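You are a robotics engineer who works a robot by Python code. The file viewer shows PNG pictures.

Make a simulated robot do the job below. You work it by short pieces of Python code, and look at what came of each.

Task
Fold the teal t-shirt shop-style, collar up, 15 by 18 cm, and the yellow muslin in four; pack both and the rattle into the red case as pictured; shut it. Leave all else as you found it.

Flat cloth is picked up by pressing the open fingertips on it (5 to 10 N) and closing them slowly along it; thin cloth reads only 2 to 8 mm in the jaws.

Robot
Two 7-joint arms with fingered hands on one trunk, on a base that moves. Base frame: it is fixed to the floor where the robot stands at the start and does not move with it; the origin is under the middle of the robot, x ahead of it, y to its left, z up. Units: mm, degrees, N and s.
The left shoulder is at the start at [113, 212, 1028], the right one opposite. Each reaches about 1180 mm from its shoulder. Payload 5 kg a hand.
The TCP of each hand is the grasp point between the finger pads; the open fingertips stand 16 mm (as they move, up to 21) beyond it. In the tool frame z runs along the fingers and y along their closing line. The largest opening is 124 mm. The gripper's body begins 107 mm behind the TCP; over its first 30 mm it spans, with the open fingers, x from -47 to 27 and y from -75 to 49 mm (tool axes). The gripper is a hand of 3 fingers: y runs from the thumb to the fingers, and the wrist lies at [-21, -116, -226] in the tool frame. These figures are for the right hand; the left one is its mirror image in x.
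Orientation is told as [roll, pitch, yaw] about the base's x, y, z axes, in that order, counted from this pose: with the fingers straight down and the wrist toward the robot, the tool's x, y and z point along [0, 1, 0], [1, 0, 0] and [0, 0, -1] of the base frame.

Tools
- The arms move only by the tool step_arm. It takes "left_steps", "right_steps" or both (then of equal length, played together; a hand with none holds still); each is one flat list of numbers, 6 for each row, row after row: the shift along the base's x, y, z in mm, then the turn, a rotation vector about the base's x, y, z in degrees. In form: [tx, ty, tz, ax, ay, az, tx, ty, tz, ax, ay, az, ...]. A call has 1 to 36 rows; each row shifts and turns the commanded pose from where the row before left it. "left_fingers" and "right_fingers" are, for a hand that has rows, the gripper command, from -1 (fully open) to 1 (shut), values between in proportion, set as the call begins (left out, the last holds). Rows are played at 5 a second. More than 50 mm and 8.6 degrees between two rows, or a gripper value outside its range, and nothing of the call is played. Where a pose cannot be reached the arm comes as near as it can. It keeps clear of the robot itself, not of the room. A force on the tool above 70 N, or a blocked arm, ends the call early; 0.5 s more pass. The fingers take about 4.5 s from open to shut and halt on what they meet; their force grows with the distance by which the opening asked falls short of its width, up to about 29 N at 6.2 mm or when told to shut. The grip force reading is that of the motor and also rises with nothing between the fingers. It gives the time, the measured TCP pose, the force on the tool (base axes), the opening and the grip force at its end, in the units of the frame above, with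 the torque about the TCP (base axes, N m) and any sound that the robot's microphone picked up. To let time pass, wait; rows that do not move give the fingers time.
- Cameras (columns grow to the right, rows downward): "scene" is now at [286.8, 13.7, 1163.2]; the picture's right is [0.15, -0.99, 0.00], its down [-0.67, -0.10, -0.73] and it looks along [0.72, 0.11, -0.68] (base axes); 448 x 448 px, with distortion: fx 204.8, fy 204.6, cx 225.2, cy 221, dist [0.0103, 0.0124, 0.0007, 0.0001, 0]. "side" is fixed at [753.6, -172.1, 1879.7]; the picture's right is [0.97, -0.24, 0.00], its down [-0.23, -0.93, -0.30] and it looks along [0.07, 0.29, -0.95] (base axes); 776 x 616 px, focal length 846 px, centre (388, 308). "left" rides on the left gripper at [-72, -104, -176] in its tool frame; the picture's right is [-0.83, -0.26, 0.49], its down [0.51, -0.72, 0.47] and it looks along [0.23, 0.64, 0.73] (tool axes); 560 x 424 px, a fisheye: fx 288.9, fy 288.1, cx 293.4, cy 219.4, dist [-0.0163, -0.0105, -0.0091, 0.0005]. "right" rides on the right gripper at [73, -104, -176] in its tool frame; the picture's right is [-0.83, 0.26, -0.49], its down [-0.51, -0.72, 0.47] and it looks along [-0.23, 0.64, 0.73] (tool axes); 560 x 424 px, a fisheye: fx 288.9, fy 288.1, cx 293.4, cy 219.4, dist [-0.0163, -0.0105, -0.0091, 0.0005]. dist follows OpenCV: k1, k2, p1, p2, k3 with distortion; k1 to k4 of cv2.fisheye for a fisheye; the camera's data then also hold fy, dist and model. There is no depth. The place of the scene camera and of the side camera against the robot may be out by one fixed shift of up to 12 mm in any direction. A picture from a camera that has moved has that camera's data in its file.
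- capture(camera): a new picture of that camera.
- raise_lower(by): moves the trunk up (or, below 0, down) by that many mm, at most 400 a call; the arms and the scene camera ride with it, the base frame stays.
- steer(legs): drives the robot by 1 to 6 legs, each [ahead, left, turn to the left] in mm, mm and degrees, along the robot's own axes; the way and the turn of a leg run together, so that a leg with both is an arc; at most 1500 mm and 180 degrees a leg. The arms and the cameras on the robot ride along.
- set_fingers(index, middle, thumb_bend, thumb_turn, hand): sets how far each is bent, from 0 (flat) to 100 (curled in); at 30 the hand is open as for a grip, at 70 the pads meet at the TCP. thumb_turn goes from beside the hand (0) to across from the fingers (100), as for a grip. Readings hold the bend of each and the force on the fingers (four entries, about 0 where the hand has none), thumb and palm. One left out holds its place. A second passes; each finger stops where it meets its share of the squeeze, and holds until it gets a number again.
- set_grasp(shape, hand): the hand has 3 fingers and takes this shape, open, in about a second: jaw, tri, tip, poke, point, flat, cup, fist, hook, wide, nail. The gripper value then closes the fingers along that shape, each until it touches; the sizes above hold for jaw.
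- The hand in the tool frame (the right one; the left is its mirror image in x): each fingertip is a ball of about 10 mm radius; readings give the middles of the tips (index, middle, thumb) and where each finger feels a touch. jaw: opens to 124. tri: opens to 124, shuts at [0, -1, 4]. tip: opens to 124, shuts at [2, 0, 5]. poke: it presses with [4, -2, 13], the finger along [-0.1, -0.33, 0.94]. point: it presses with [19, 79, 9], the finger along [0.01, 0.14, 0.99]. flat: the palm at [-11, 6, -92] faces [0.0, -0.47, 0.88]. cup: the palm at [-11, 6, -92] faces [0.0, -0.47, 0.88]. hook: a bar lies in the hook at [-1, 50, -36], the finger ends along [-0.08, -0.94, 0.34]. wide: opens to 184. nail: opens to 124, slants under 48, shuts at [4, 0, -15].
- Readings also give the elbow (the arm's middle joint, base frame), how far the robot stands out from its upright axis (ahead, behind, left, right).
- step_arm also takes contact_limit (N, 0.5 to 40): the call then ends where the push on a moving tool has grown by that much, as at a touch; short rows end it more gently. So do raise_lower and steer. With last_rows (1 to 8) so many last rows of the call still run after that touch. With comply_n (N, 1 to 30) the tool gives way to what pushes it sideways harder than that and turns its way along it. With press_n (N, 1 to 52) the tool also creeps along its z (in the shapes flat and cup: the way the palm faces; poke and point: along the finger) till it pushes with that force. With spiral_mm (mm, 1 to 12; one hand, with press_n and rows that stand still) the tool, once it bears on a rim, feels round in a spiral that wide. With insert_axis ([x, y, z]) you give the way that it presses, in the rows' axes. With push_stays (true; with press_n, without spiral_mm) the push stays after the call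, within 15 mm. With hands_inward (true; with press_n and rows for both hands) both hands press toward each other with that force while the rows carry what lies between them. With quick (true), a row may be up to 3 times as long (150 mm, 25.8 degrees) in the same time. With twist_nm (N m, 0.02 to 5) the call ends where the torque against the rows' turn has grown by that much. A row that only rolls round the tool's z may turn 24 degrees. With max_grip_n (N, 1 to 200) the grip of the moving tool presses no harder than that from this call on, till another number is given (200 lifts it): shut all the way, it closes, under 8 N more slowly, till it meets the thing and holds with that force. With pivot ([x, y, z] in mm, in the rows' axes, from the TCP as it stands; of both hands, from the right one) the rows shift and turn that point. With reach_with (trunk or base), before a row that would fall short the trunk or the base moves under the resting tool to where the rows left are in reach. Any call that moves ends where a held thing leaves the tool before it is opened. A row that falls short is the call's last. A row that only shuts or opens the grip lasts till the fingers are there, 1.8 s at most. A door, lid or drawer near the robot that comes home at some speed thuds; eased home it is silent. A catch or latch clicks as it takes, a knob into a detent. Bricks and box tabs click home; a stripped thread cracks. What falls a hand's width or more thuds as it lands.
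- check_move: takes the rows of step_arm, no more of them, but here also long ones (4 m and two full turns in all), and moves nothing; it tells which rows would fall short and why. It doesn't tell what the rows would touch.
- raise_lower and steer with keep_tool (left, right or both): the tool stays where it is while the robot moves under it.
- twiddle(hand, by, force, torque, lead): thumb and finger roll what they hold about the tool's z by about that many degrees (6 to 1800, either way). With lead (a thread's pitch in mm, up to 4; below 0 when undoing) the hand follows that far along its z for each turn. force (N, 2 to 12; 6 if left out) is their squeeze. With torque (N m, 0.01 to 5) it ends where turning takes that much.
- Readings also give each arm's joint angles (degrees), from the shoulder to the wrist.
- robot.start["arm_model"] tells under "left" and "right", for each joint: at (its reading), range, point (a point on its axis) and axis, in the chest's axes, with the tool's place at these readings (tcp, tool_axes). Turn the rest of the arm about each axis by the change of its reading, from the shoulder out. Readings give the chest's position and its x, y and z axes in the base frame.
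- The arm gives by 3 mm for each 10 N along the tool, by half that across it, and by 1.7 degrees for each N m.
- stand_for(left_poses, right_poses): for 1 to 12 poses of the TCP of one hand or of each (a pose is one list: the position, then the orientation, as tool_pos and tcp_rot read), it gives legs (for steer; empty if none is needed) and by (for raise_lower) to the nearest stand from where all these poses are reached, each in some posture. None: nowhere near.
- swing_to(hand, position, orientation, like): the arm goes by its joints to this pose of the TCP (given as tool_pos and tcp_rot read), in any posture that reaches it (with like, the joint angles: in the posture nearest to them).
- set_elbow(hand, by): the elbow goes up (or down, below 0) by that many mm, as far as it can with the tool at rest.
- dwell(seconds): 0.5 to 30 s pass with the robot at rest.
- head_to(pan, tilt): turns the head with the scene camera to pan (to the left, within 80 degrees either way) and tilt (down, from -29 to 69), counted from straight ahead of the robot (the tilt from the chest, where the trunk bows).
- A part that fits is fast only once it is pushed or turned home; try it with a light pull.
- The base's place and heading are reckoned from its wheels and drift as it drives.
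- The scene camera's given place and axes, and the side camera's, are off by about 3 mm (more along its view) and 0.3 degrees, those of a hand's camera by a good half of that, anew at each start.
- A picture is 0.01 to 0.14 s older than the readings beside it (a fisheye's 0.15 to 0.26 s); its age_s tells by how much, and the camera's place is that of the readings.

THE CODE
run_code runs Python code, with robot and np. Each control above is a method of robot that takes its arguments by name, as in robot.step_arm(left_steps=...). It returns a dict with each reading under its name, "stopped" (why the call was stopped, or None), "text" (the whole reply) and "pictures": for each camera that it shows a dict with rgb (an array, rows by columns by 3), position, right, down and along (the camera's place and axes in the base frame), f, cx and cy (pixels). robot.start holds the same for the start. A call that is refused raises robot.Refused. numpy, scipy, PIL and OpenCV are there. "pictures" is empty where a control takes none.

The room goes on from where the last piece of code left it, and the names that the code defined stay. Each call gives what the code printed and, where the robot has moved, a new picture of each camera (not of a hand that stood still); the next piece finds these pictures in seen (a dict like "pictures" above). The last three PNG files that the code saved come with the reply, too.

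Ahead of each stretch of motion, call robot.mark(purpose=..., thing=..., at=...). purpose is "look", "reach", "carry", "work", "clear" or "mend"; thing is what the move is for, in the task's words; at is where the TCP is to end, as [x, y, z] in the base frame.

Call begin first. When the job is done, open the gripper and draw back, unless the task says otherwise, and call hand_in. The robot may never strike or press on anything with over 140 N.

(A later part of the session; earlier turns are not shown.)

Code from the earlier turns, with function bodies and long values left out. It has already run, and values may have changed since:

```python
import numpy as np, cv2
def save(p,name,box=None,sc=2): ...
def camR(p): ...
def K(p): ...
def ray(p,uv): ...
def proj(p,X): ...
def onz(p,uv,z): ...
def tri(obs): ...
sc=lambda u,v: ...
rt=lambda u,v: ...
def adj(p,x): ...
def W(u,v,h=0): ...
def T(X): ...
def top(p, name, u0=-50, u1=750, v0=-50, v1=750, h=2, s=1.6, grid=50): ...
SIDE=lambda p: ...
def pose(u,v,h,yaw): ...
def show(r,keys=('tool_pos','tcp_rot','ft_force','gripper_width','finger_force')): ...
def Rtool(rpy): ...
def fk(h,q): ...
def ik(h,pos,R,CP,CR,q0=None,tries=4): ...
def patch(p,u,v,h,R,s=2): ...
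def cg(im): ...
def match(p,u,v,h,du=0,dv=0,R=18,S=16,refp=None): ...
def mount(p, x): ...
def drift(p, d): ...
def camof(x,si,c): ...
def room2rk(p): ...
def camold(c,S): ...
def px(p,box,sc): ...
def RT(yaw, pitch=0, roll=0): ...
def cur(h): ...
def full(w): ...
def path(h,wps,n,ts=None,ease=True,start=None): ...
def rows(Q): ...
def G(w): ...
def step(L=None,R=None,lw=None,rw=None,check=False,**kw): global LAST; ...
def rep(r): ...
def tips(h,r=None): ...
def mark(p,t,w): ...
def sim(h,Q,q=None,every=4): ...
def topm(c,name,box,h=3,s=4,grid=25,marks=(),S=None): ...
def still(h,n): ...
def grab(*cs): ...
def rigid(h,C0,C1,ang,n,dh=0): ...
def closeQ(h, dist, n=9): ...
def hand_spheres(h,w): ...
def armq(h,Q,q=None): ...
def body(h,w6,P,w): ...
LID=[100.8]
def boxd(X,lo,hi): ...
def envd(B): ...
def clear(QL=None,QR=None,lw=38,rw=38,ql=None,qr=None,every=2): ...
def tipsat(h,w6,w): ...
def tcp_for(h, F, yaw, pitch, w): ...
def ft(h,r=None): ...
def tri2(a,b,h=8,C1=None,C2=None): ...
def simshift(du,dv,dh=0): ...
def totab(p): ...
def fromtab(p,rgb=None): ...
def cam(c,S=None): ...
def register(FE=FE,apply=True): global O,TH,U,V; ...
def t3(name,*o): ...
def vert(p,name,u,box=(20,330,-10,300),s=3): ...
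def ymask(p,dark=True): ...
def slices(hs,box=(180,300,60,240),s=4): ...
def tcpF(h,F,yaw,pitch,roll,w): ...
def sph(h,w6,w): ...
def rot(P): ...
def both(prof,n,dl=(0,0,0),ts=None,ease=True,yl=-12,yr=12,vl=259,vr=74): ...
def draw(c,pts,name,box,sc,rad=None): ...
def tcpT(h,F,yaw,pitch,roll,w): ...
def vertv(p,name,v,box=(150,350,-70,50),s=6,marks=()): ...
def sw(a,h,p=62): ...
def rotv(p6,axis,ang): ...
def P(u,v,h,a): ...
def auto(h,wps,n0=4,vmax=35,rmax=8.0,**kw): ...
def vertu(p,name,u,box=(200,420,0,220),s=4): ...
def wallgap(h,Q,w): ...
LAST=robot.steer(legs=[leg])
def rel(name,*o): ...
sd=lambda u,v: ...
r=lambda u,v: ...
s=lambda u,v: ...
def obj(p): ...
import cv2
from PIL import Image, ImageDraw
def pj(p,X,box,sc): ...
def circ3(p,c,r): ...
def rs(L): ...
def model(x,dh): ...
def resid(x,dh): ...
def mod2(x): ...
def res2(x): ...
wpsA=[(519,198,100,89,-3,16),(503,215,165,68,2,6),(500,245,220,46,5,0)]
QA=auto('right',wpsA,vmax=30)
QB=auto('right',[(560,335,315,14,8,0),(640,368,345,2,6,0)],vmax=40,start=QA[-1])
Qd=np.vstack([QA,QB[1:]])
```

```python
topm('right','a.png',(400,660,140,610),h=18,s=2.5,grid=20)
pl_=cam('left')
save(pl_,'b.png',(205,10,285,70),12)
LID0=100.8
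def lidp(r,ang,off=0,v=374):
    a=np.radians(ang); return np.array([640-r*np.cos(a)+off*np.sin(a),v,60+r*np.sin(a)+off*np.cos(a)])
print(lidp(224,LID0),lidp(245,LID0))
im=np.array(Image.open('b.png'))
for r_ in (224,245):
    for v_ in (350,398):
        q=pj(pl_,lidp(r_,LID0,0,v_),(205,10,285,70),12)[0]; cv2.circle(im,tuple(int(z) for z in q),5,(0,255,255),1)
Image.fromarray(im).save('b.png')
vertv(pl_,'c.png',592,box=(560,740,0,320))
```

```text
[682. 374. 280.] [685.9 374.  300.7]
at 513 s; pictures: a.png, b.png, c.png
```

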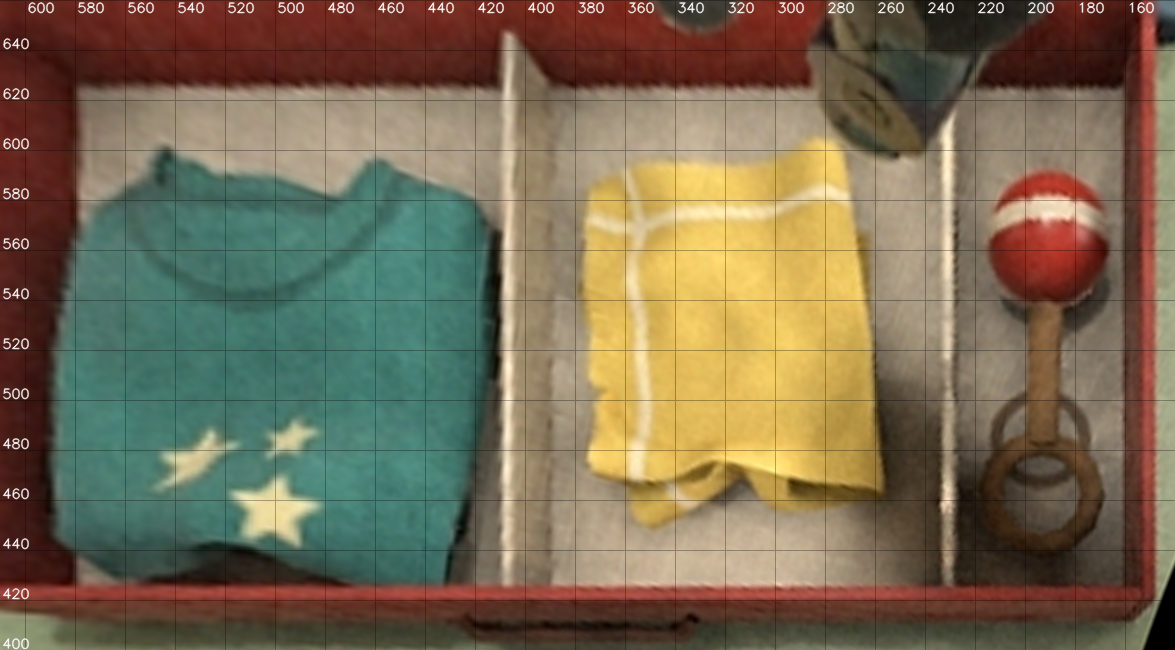

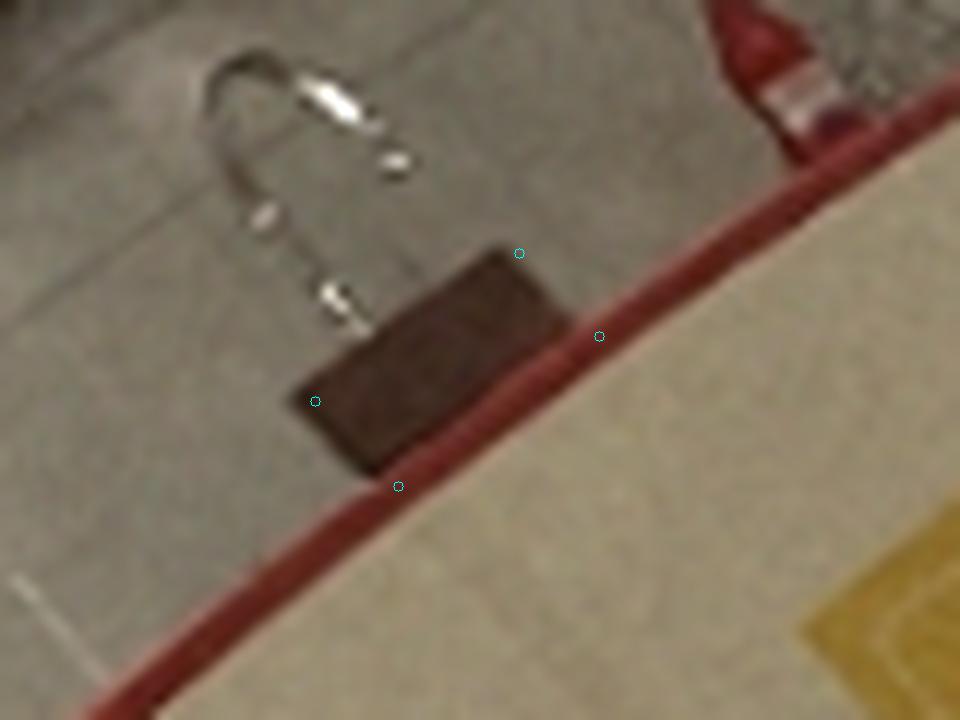

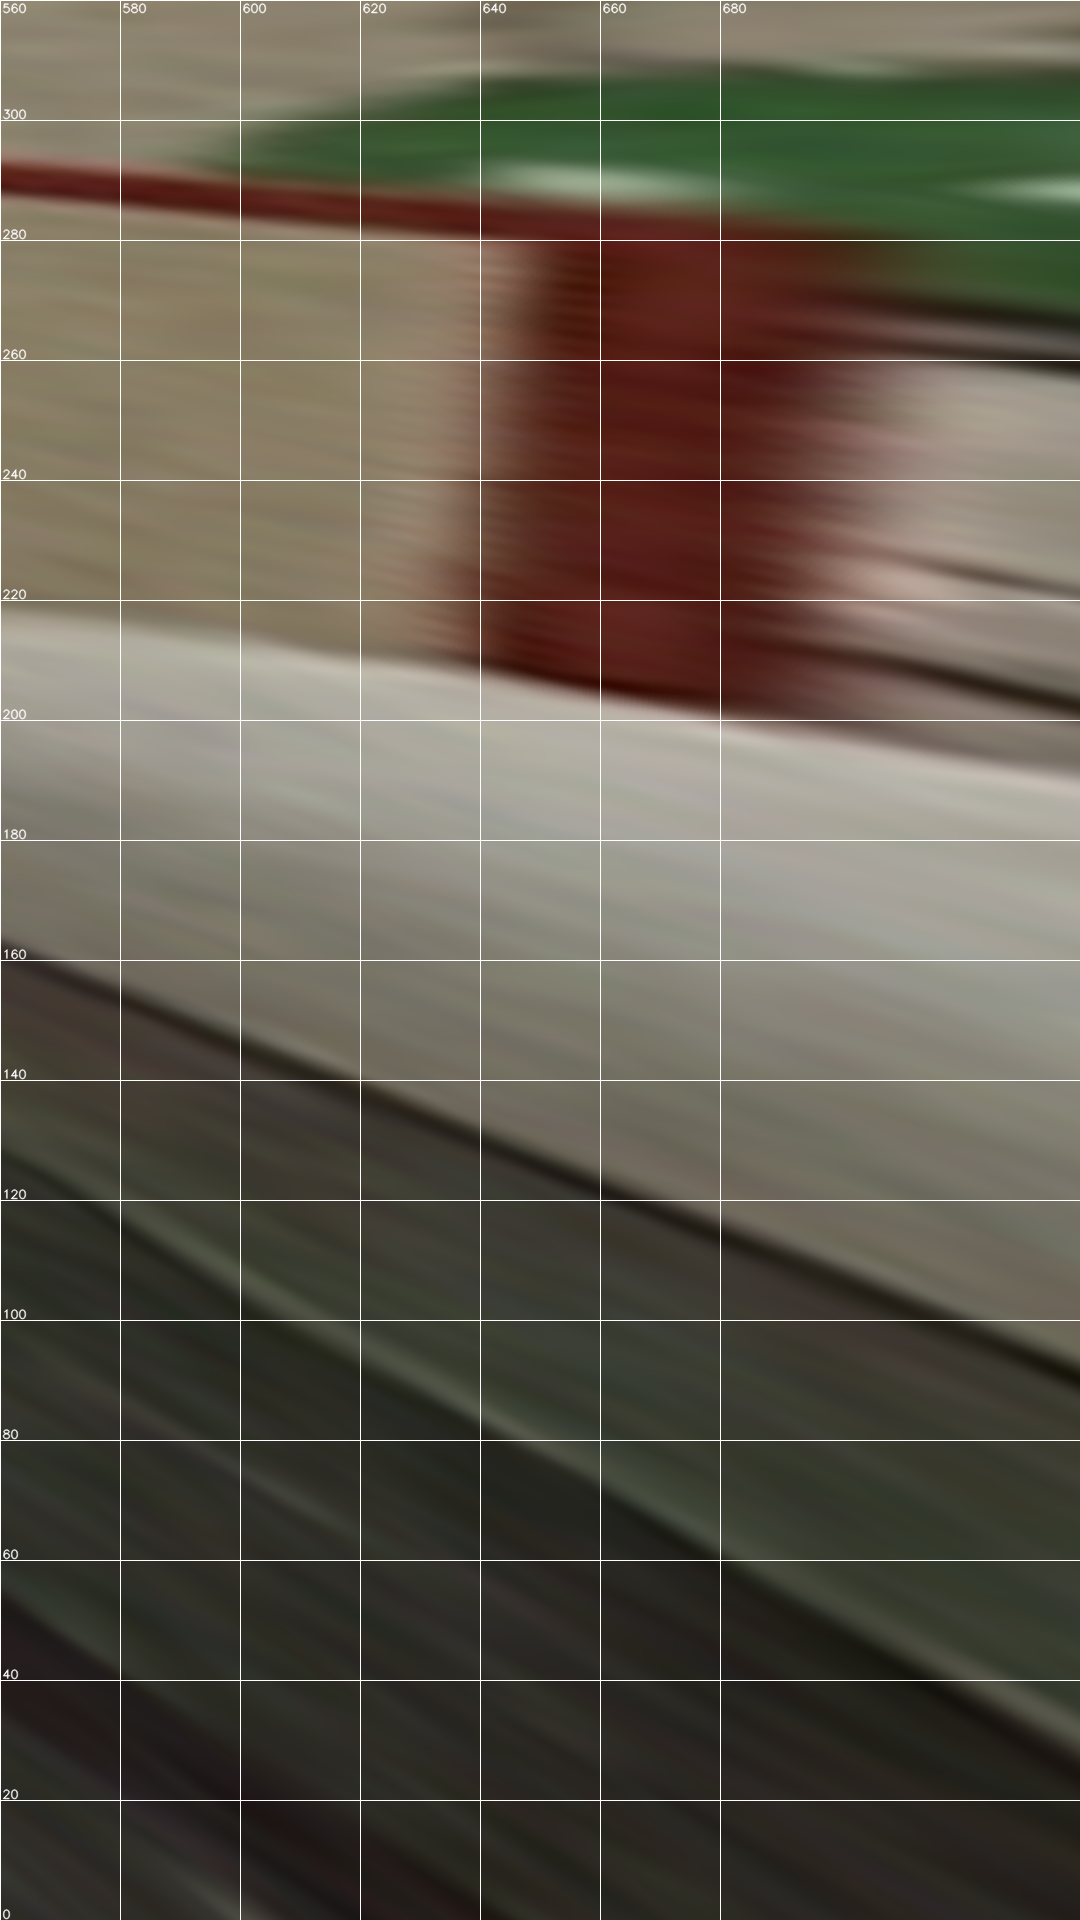

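```python
QB=auto('right',[(560,335,312,14,7,0),(640,370,343,2,6,0),(680,375,338,0,6,0),(688,375,318,0,6,0)],vmax=42)
print(len(QB)); print(QB.round(0))
def tabgap(Q,w,ang=100.8):
    m=999;a=np.radians(ang); d=np.array([-np.cos(a),np.sin(a)]); n=np.array([np.sin(a),np.cos(a)])
    for q in Q:
        B=sph('right',q-[0,0,4,0,0,0],w); X=np.c_[(B[:,[0,2]]-[640,60])@d,B[:,1],(B[:,[0,2]]-[640,60])@n]
        m=min(m,(boxd(X,(0,156,-1),(225,592,6))-B[:,3]).min(),(boxd(X,(224,350,0),(247,402,6))-B[:,3]).min())
    return round(float(m),1)
print([tabgap([q],36) for q in QB])
step(None,QB,check=True); clear(None,QB,20,36,every=2)
# the closing arc, for reach
arc=[]
for ang in np.linspace(100.8,0,15):
    f=(100.8-ang)/100.8; P_=lidp(236-6*f,ang,3); arc.append([P_[0],375,P_[2]+4,0,6+46*f,0])
arc=np.array(arc); Qd=np.vstack([QB,arc]); step(None,Qd,check=True)
print(np.array([a[0] for a in armq('right',Qd[::3],None)]).round(0))
```

```text
11
[[500. 246. 221.  46.   5.   0.]
 [502. 258. 234.  42.   6.   0.]
 [507. 274. 251.  36.   6.   0.]
 [518. 292. 270.  29.   7.   0.]
 [534. 312. 289.  22.   7.   0.]
 [555. 330. 308.  16.   7.   0.]
 [581. 348. 325.   9.   7.   0.]
 [616. 364. 340.   4.   6.   0.]
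 [650. 372. 343.   1.   6.   0.]
 [680. 375. 338.   0.   6.   0.]
 [688. 375. 318.   0.   6.   0.]]
[114.0, 113.3, 109.5, 101.8, 91.4, 79.1, 60.2, 42.2, 25.9, 25.3, 16.4]
right_steps 10 40.8 7.0
every row is in reach
{'hands': (296, (4, 17), 6), 'Rlid': (27, 10, 10)}
right_steps 25 40.8 7.0
every row is in reach
[[ 95.  49. -64.  94.  81. -59.  -5.]
 [ 98.  44. -64.  98.  64. -65.  22.]
 [105.  32. -65.  89.  50. -77.  43.]
 [110.  19. -67.  66.  46. -75.  43.]
 [106.  23. -68.  75.  41. -74.  49.]
 [100.  32. -68.  98.  29. -77.  62.]
 [ 92.  37. -71. 114.  11. -79.  73.]
 [ 83.  40. -77. 121. -11. -79.  82.]
 [ 74.  40. -84. 117. -34. -78.  93.]]
at 513 s; pictures: scene, side
```

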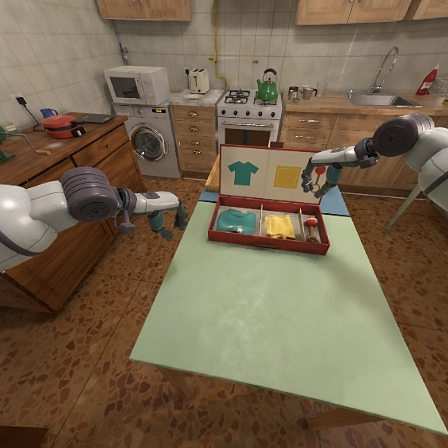

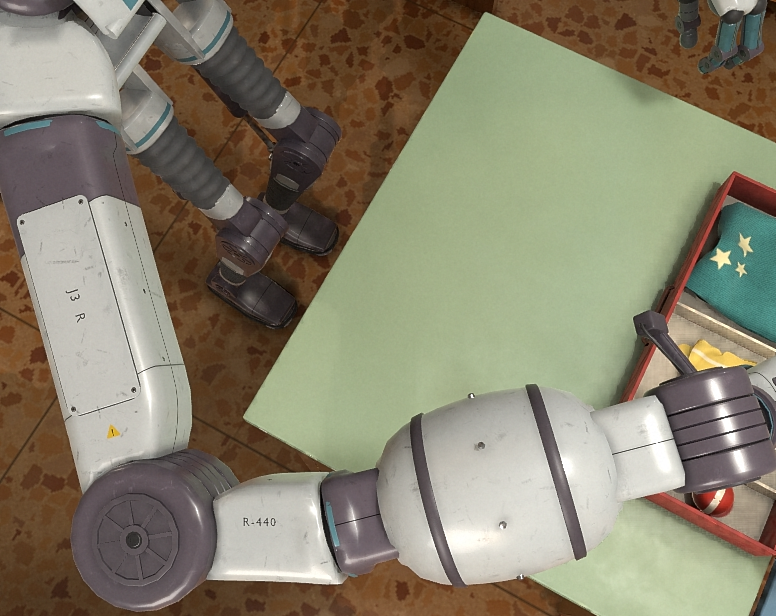

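```python
mark('reach','lid of the red case',(688,375,295))
step(None,QB,rw=36)
grab('right','left','scene')
print(tips('right'))
save(cam('right'),'a.png',None,2)
save(cam('left'),'b.png',(175,0,305,90),8)
```

```text
t 515.7 stopped None {}
  left [300.4 659.2 170.2 -30.3   9.7   0. ] F [0.1, 0.1, -0.7] w 19.6 gf 0.0 ff [0.0, 0.1, 0.1, 0.0, 0.0, 0.0]
  right [688.3 374.9 317.9  -0.4   5.7  -0.2] F [0.2, 0.1, 0.2] w 33.5 gf 0.2 ff [0.1, 0.1, 0.0, 0.1, 0.0, 0.0]
[[716.9 382.6 315.5]
 [716.  358.1 315.7]
 [660.9 374.8 311.1]]
at 516 s; pictures: scene, right, side, a.png, b.png
```

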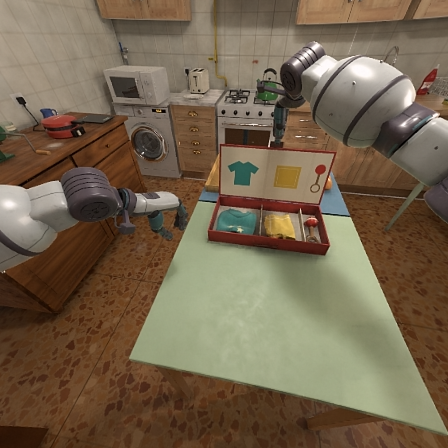

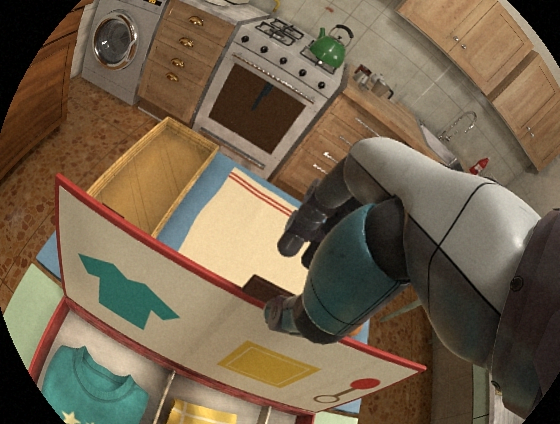

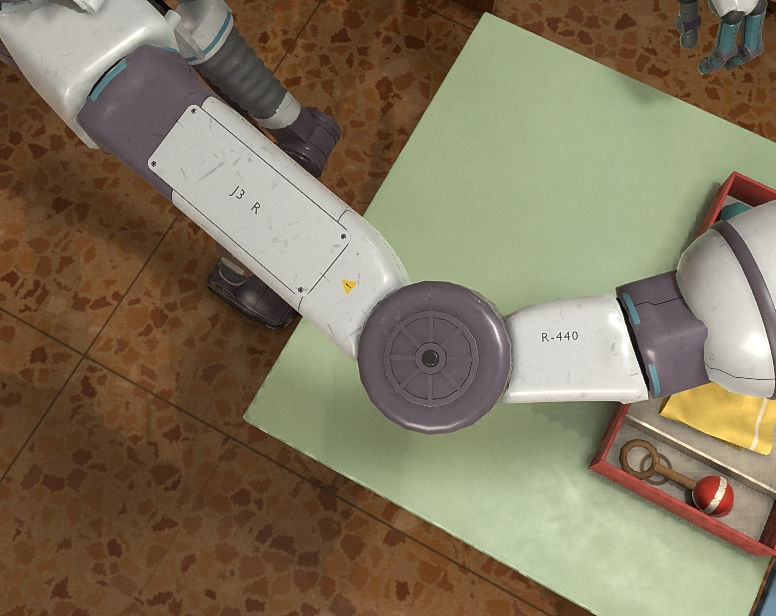

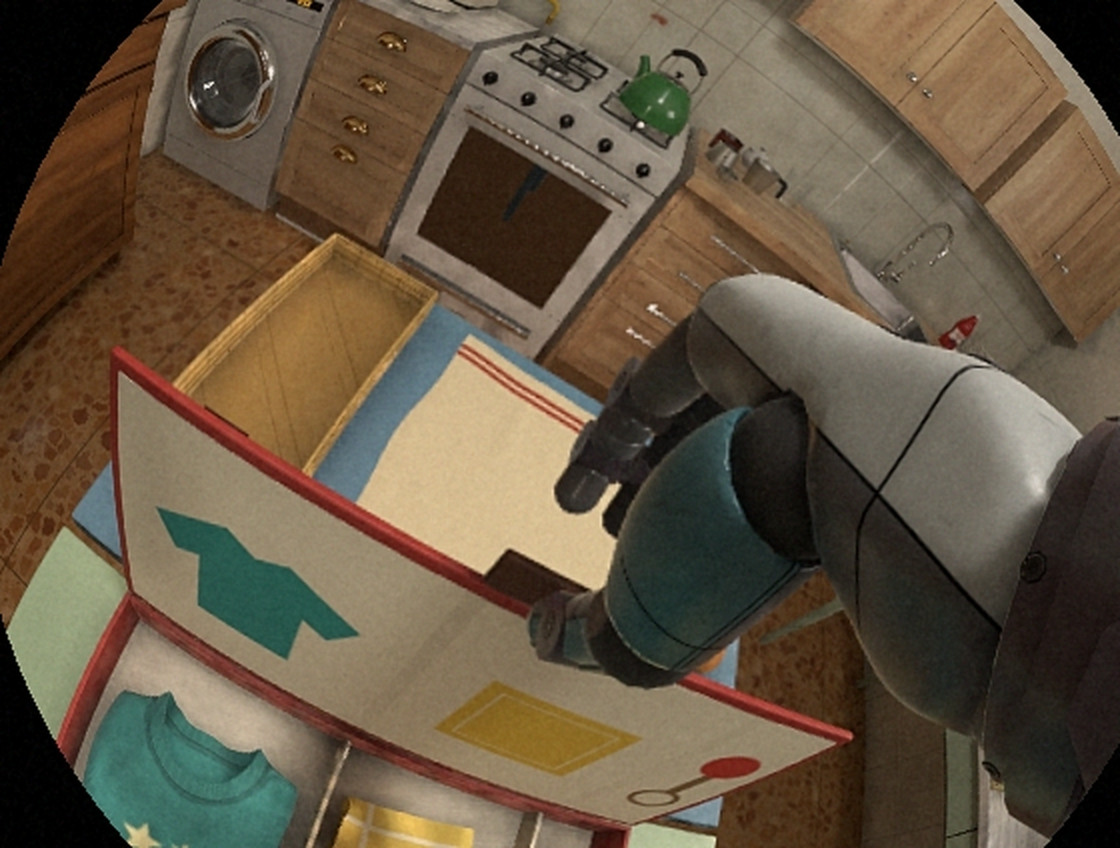

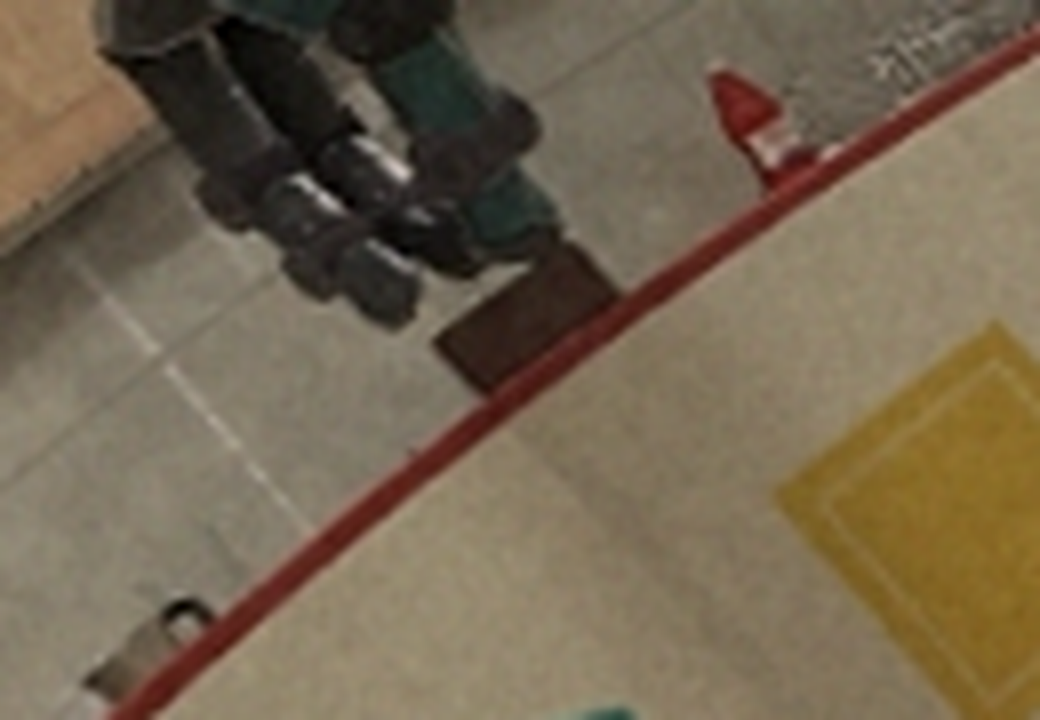

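```python
pr_=cam('right'); pl_=cam('left')
save(pr_,'a.png',(215,250,325,335),10)
save(pr_,'b.png',(45,160,165,250),9)
save(pl_,'c.png',(150,90,230,150),10)
```

```text
at 516 s; pictures: a.png, b.png, c.png
```

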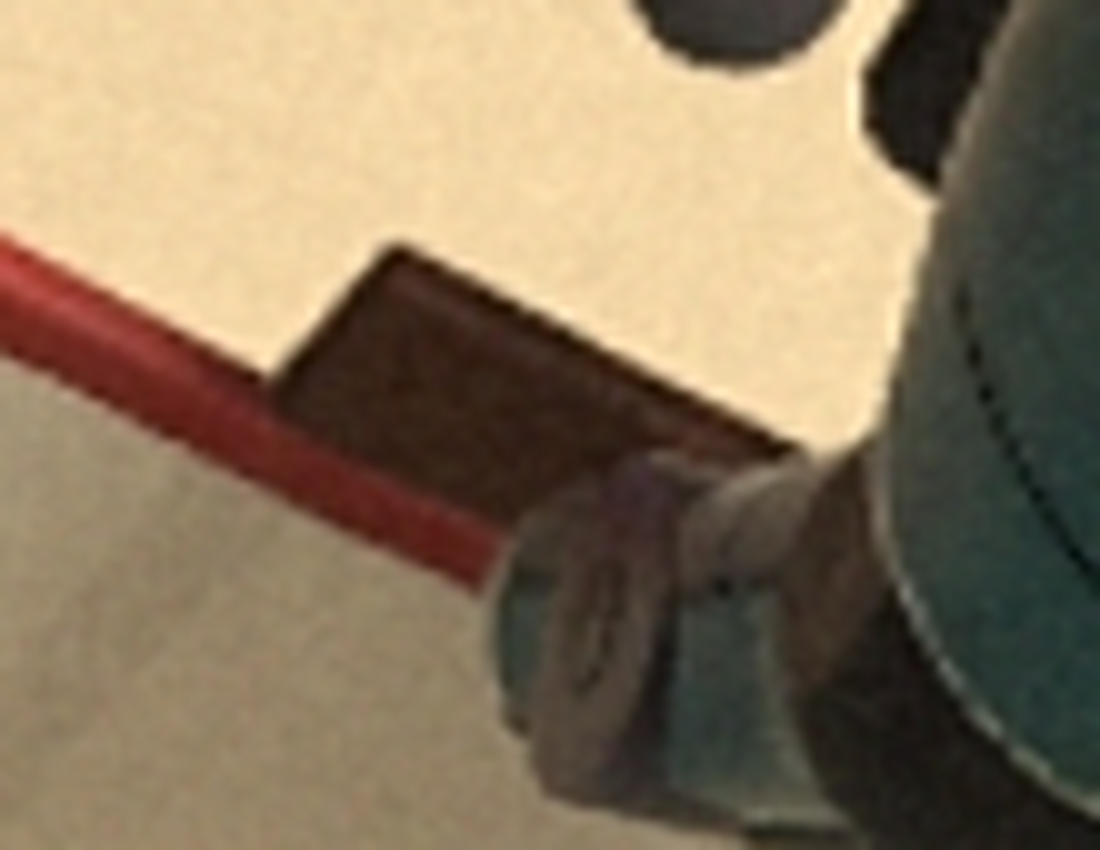

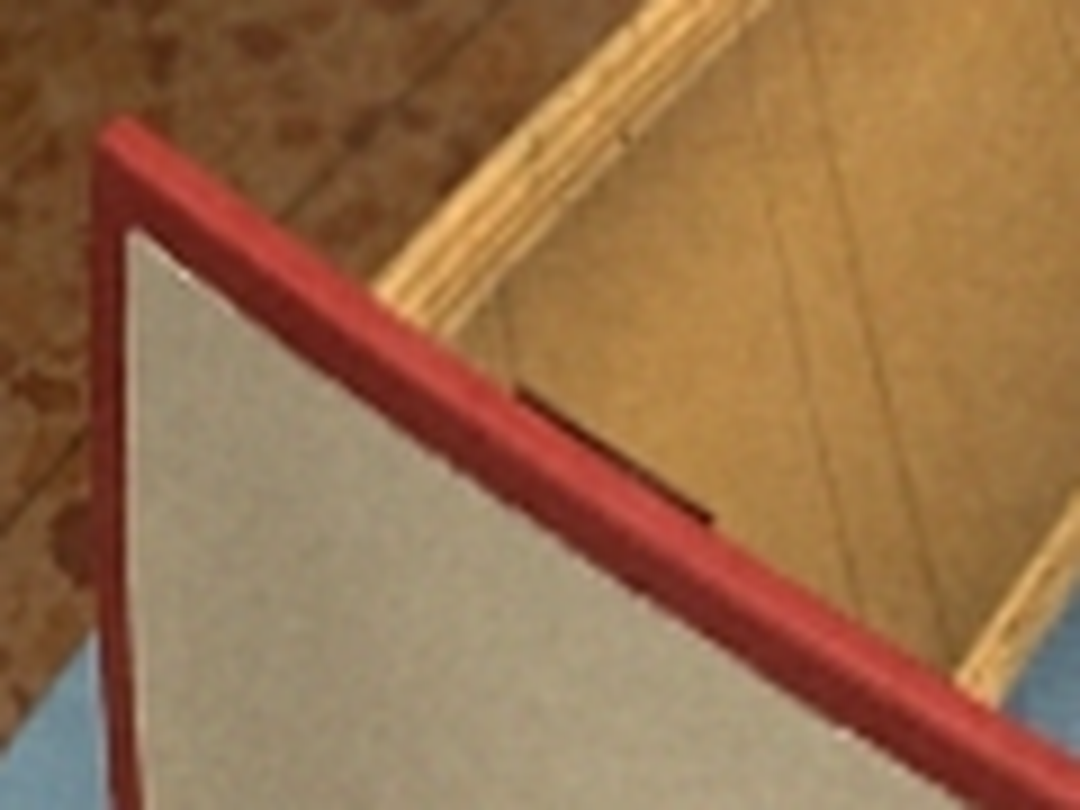

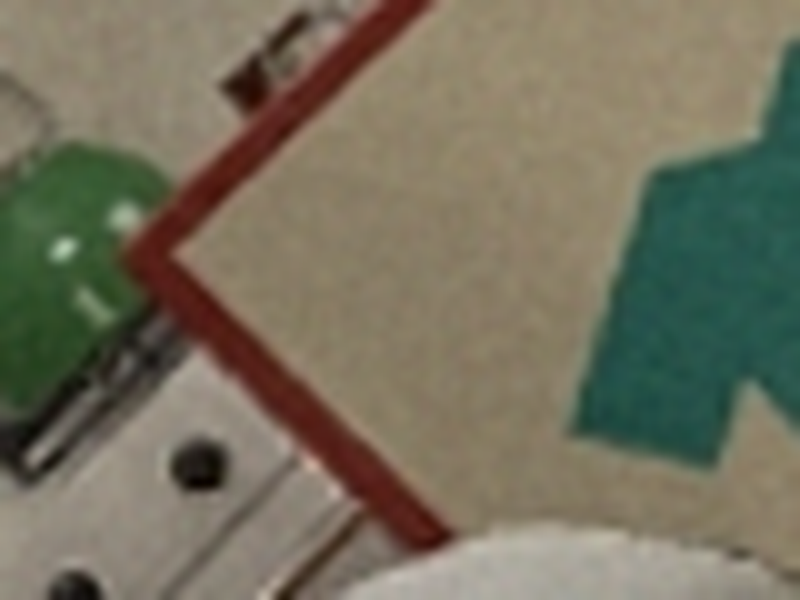

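```python
A_=px(pr_,(215,250,325,335),10); B_=px(pl_,(175,0,305,90),8)
t3('tab top-left front',A_(382,268),B_(436,342))
t3('tab root left',A_(275,412),B_(490,396))
A2=px(pr_,(45,160,165,250),9); B2=px(pl_,(150,90,230,150),10)
t3('lid corner inner face',A2(96,145),B2(128,258))
t3('lining corner',A2(128,230),B2(175,255))
A3=px(pr_,(0,0,560,424),2); B3=px(pl_,(0,0,560,424),2)
t3('lid right corner',A3(850,738),B3(626,4))
t3('hinge left',A3(132,595),px(pl_,(250,40,480,270),4.5)(25,640))
# tab corner from the hand camera alone, on the plane v=400
for uv in ((382,268),(398,243),(275,412),(262,385)):
    d=T(np.array(pr_['position'])+100*ray(pr_,A_(*uv)[1]))-T(np.array(pr_['position'])); C=T(np.array(pr_['position']))
    print(uv,[(C+d*(v_-C[1])/d[1]).round(1) for v_ in (398,400,402)])
```

```text
tab top-left front [682. 400. 304.] [array([-1. , -1.3]), array([ 0.5, -0.4])]
tab root left [678. 400. 285.] [array([-1.3, -1.6]), array([ 0.7, -0.5])]
lid corner inner face [678. 592. 282.] [array([-0.8, -1.8]), array([ 1. , -0.2])]
lining corner [676. 586. 276.] [array([-0.9, -2. ]), array([ 1.1, -0.2])]
lid right corner [681. 155. 277.] [array([-1.3, -0.8]), array([ 0.3, -0.7])]
hinge left [631. 571.  78.] [array([3.6, 6.1]), array([-4.7,  1.7])]
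(382, 268) [array([684.5, 398. , 300.2]), array([679.6, 400. , 307.8]), array([674.8, 402. , 315.3])]
(398, 243) [array([685.9, 398. , 302.2]), array([681. , 400. , 309.6]), array([676.1, 402. , 317.1])]
(275, 412) [array([677.8, 398. , 283.9]), array([673.2, 400. , 292.1]), array([668.6, 402. , 300.3])]
(262, 385) [array([683.8, 398. , 276.3]), array([678.9, 400. , 284.8]), array([674.1, 402. , 293.4])]
at 516 s; pictures: none, as the robot has not moved
```

```python
HG=np.array([638.,62.])
def lidq(ang,rM,pit,off=1.5,v=377):
    a=np.radians(ang); M=HG+rM*np.array([-np.cos(a),np.sin(a)])+off*np.array([np.sin(a),np.cos(a)])
    pr=np.radians(pit); t=M-4.3*np.array([np.sin(pr),-np.cos(pr)]); return np.array([t[0],v,t[1],0,pit,0.])
q0=lidq(100.4,234,6); print(q0, tipsat('right',q0,15))
Q=path('right',[q0+[1.5,0,10,0,0,0],q0],6)
step(None,Q,rw=15)
print('\n'.join(l for l in LAST['text'].split('\n') if l.startswith('right')))
grab('right','left')
print(tips('right'))
save(cam('right'),'a.png',(215,220,345,345),8)
save(cam('left'),'b.png',(175,0,305,90),8)
```

```text
[681.3 377.  296.2   0.    6.    0. ] [[699.1 386.  294. ]
 [699.1 361.  294. ]
 [664.2 377.  291.3]]
t 517.3 stopped None {}
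  left [300.1 659.5 170.  -30.3   9.7  -0.1] F [-0.1, 0.0, -0.8] w 19.6 gf 0.0 ff [0.1, 0.0, 0.1, 0.0, 0.0, 0.1]
  right [681.4 377.3 295.6   0.1   6.2   0.3] F [0.2, -0.2, 0.1] w 15.0 gf 0.0 ff [0.1, 0.1, 0.0, 0.0, 0.0, 0.0]
right_tool_pos: [1360.9, -134.5, 1087.8]
right_tcp_rot: [0.3, -6.2, -43.6]
right_ft_force: [0.2, -0.2, 0.1]
right_moment: [0.01, 0.01, 0.02]
right_gripper_width: 15.0
right_finger_force: 0.0
right_shape: jaw
right_bend: [65.0, 65.0, 65.0, 100.0]
right_finger forces: [0.1, 0.1, 0.0, 0.0, 0.0, 0.0]
right_fingertips: [[7.9, 16.9, 4.9], [-16.3, 18.0, 5.1], [-0.5, -16.7, 3.6]]
right_joint angles: [107.8, 20.2, -69.0, 66.3, 45.7, -71.8, 45.3]
right_elbow: [811.8, -23.0, 1205.1]
right joints allow a turn about the tool's z of: [80.0, -80.0]
[[698.7 385.3 292.6]
 [699.9 361.1 292.4]
 [665.2 376.8 290.2]]
at 517 s; pictures: scene, right, side, a.png, b.png
```

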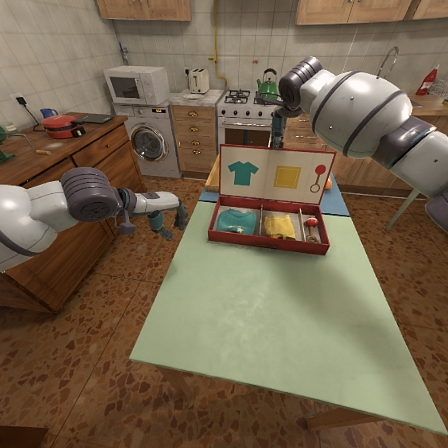

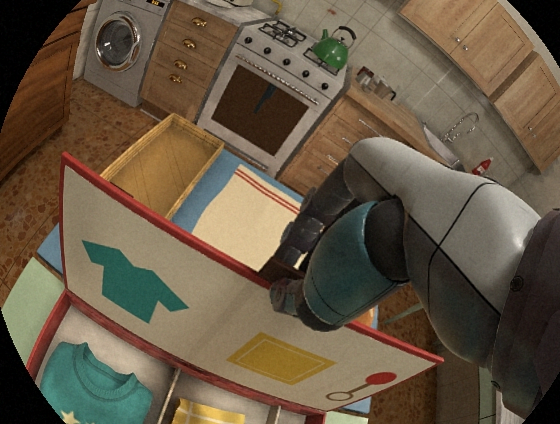

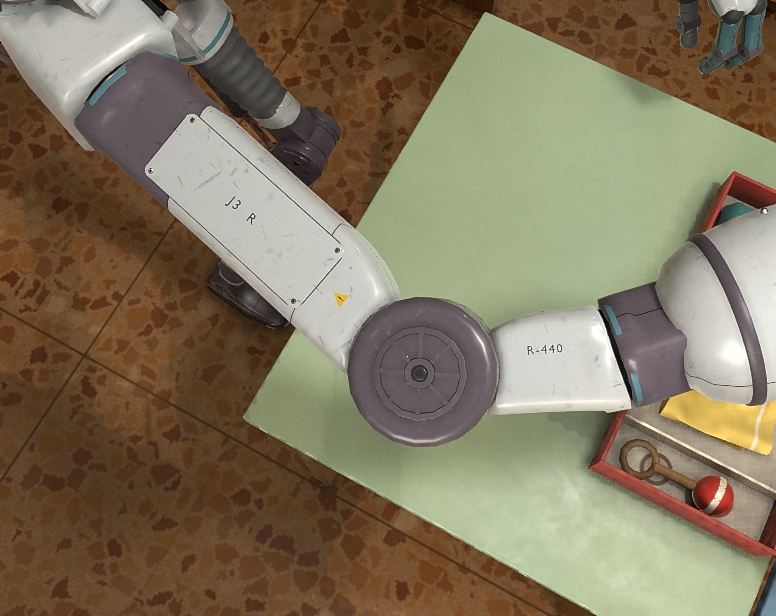

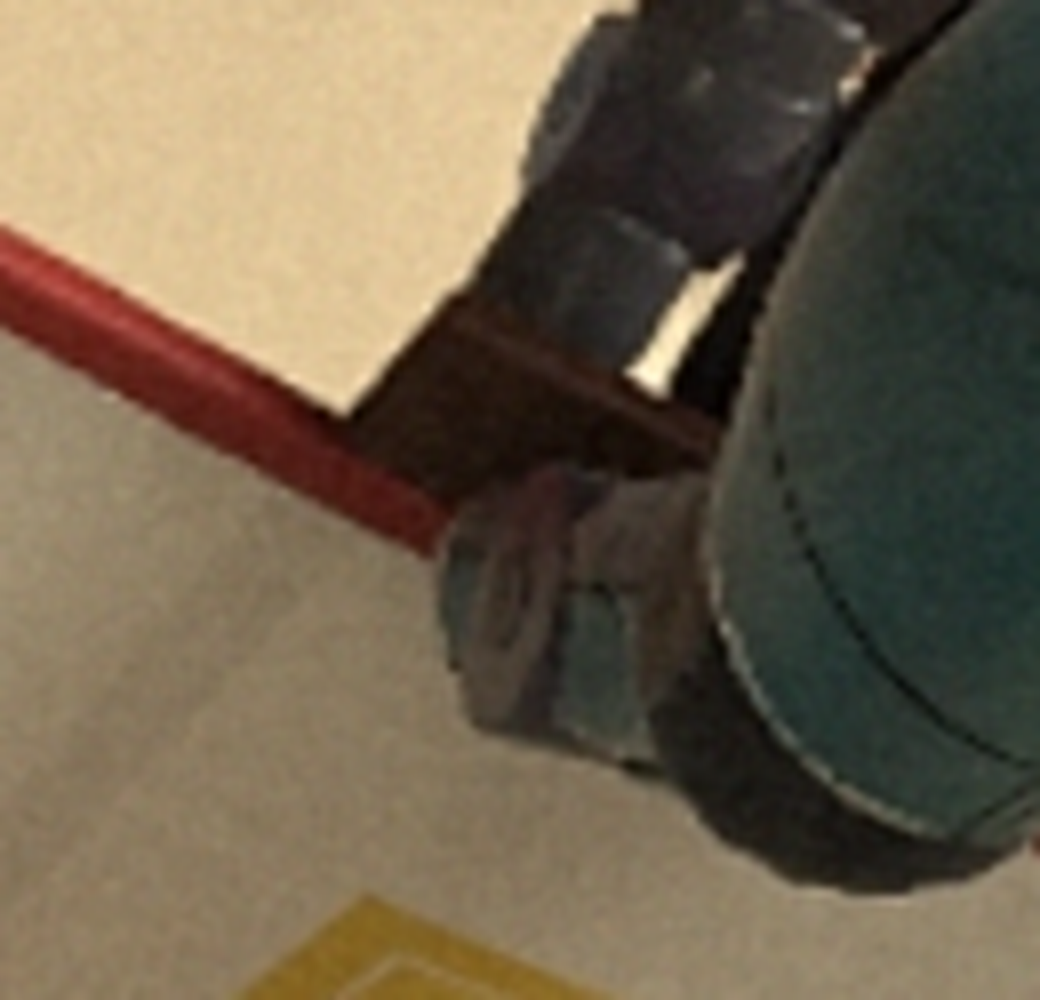

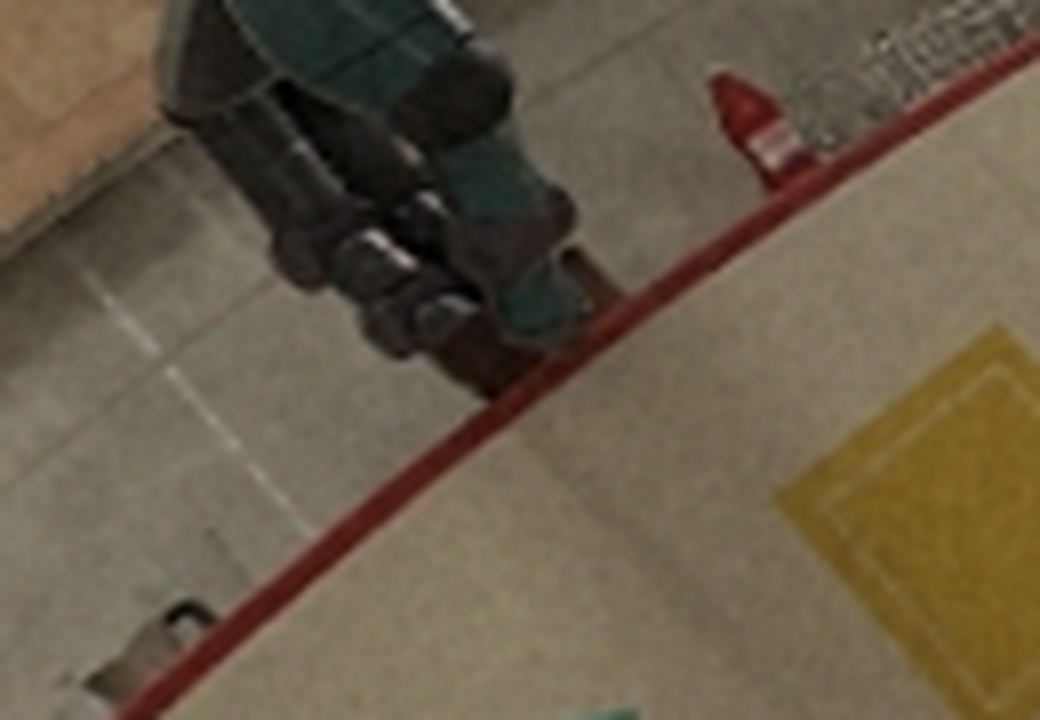

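```python
def lidarc(a0,a1,n,ease=True):
    t=np.arange(n+1)/n
    if ease: t=0.5*t+0.5*(1-np.cos(np.pi*t))/2
    Q=[]
    for ang in a0+(a1-a0)*t:
        f=(100.4-ang)/100.4; Q.append(lidq(ang,np.interp(f,[0,.12,.5,1],[234,232.5,231,226.5]),6+46*f))
    return np.array(Q)
Q=lidarc(100.4,62,12); Q[0]=cur('right')
mark('work','lid of the red case',lidq(0,226.5,52))
step(None,Q)
print('\n'.join(l for l in LAST['text'].split('\n') if l.startswith('right') or 'sound' in l or 'heard' in l))
grab('right','left')
print(tips('right'))
save(cam('right'),'a.png',(215,220,345,345),8)
save(cam('left'),'b.png',None,2)
```

```text
t 520.1 stopped None {}
  left [299.9 659.5 170.2 -30.3   9.8  -0.1] F [0.3, 0.0, -0.9] w 19.6 gf 0.1 ff [0.0, 0.1, 0.0, 0.0, 0.0, 0.0]
  right [527.8 376.7 271.1   0.1  23.6  -0.3] F [-0.2, 0.1, 0.0] w 15.6 gf 0.1 ff [0.0, 0.0, 0.0, 0.0, 0.2, 0.0]
right_tool_pos: [1249.5, -28.8, 1063.3]
right_tcp_rot: [-0.3, -23.6, -43.6]
right_ft_force: [-0.2, 0.1, 0.0]
right_moment: [-0.03, -0.04, -0.02]
right_gripper_width: 15.6
right_finger_force: 0.1
right_shape: jaw
right_bend: [65.0, 65.0, 65.0, 100.0]
right_finger forces: [0.0, 0.0, 0.0, 0.0, 0.2, 0.0]
right_fingertips: [[7.9, 16.9, 4.9], [-16.5, 17.8, 5.0], [-0.3, -18.1, 3.5]]
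right_joint angles: [99.2, 35.6, -72.9, 107.2, 22.5, -78.1, 70.0]
right_elbow: [686.0, -66.0, 1148.0]
right joints allow a turn about the tool's z of: [100.0, -230.0]
[[545.3 384.6 273.3]
 [546.1 360.2 273.7]
 [512.6 376.3 260.6]]
at 520 s; pictures: scene, right, side, a.png, b.png
```

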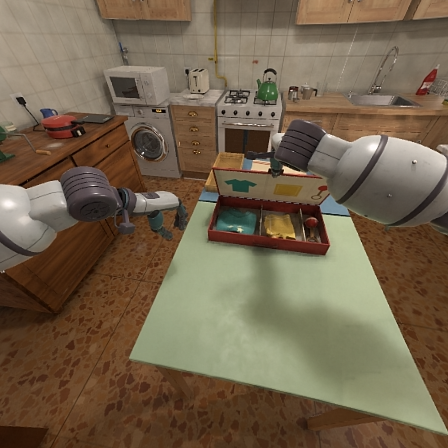

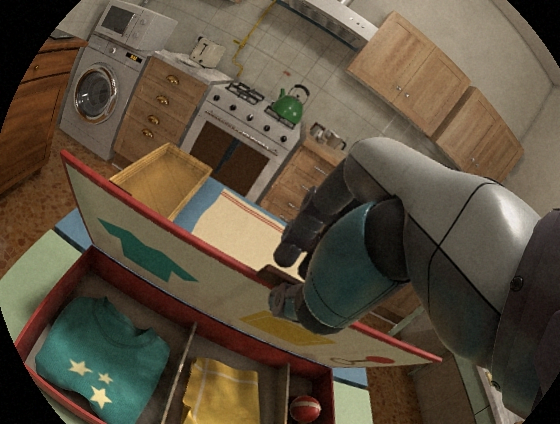

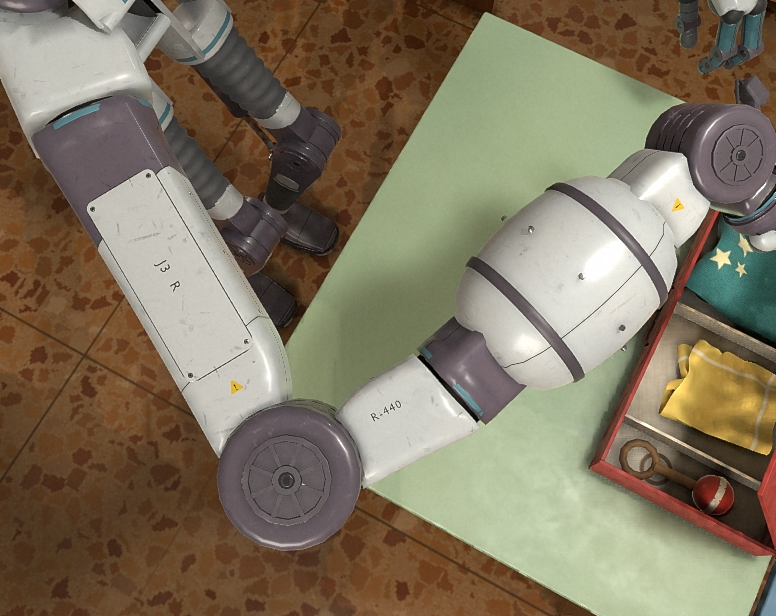

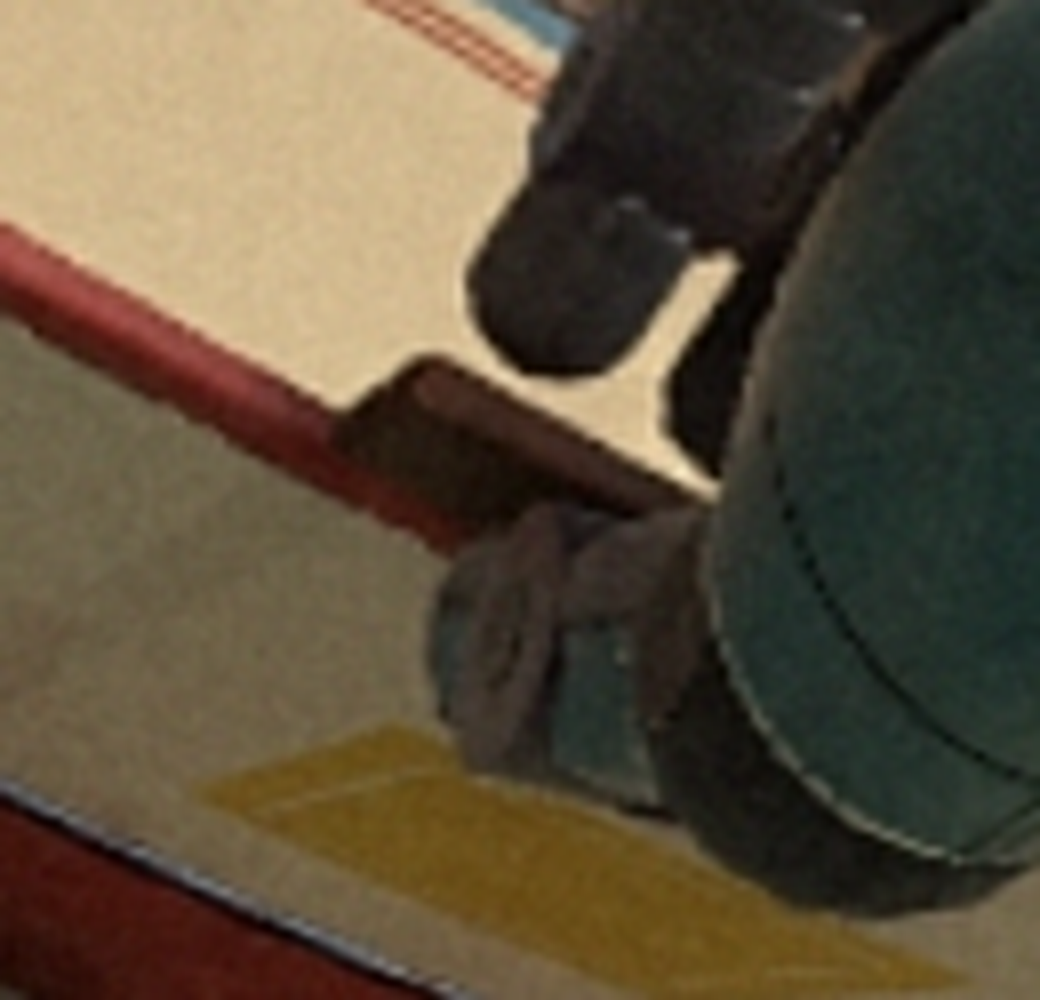

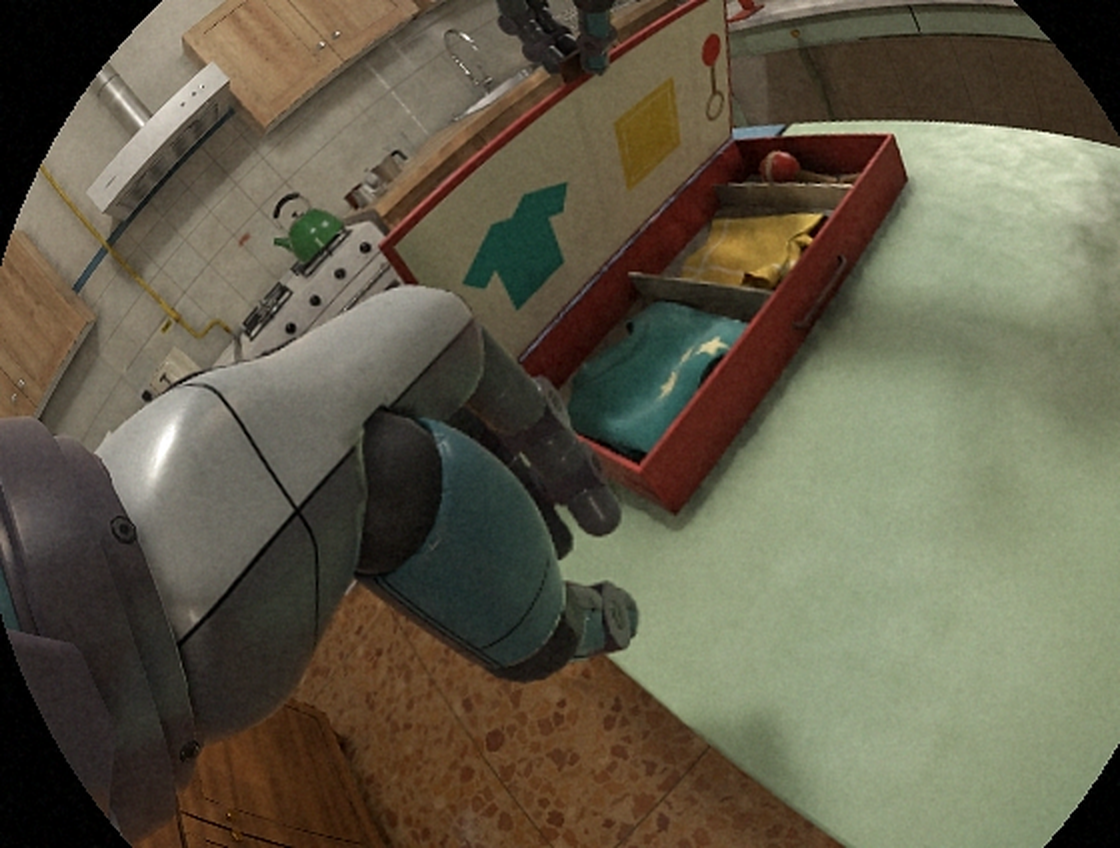

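```python
pr_=cam('right'); pl_=cam('left')
A_=px(pr_,(215,220,345,345),8); A3=px(pr_,(0,0,560,424),1); B3=px(pl_,(0,0,560,424),2)
t3('lid left corner',A3(61.5,152.5),B3(380,246))
C=T(np.array(pr_['position']))
for uv in ((410,385),(430,355),(335,440)):
    d=T(np.array(pr_['position'])+100*ray(pr_,A_(*uv)[1]))-C
    X=C+d*(399.5-C[1])/d[1]; print(uv,X.round(1),np.linalg.norm(X[[0,2]]-HG).round(1),np.degrees(np.arctan2(X[2]-HG[1],HG[0]-X[0])).round(1))
th=tips('right')[2]; print('thumb r',np.linalg.norm(th[[0,2]]-HG))
Q=lidarc(62,0,14); Q[0]=cur('right')
LID[0]=62
step(None,Q,check=True); clear(None,Q,20,15,every=2)
a_=armq('right',Q[-1:],None); print(a_[0][0].round(0)); print(body('right',Q[-1],a_[0][1],15)[10:].round(0))
```

```text
lid left corner [530. 592. 258.] [array([-0. , -4.1]), array([2.4, 0.5])]
(410, 385) [517.4 399.5 275.4] 245.1 60.5
(430, 355) [518.4 399.5 278.6] 247.4 61.1
(335, 440) [525.  399.5 260. ] 228.0 60.3
thumb r 234.88098295619602
right_steps 14 22.9 2.6
every row is in reach
{'hands': (152, (4, 17), 6), 'Rtable': (46, 20, 14), 'Rwalls': (7, 10, 14), 'Rlid': (-2, 0, 2)}
[ 75.  39. -90. 114. -40. -79.  99.]
[[400. 377.  51.  10.]
 [373. 377.  53.  13.]
 [337. 377.  65.  18.]
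 [301. 377.  84.  24.]
 [319. 372. 155.  34.]
 [273. 369. 140.  38.]
 [224. 365. 131.  40.]
 [205. 450.  93.  27.]
 [190. 417. 103.  12.]
 [214. 355. 113.  48.]
 [159. 356. 114.  68.]
 [136. 263. 134.  50.]
 [113. 175. 154.  78.]
 [ 84.  62. 179.  50.]
 [ 52. -64. 208.  72.]]
at 520 s; pictures: scene, side
```

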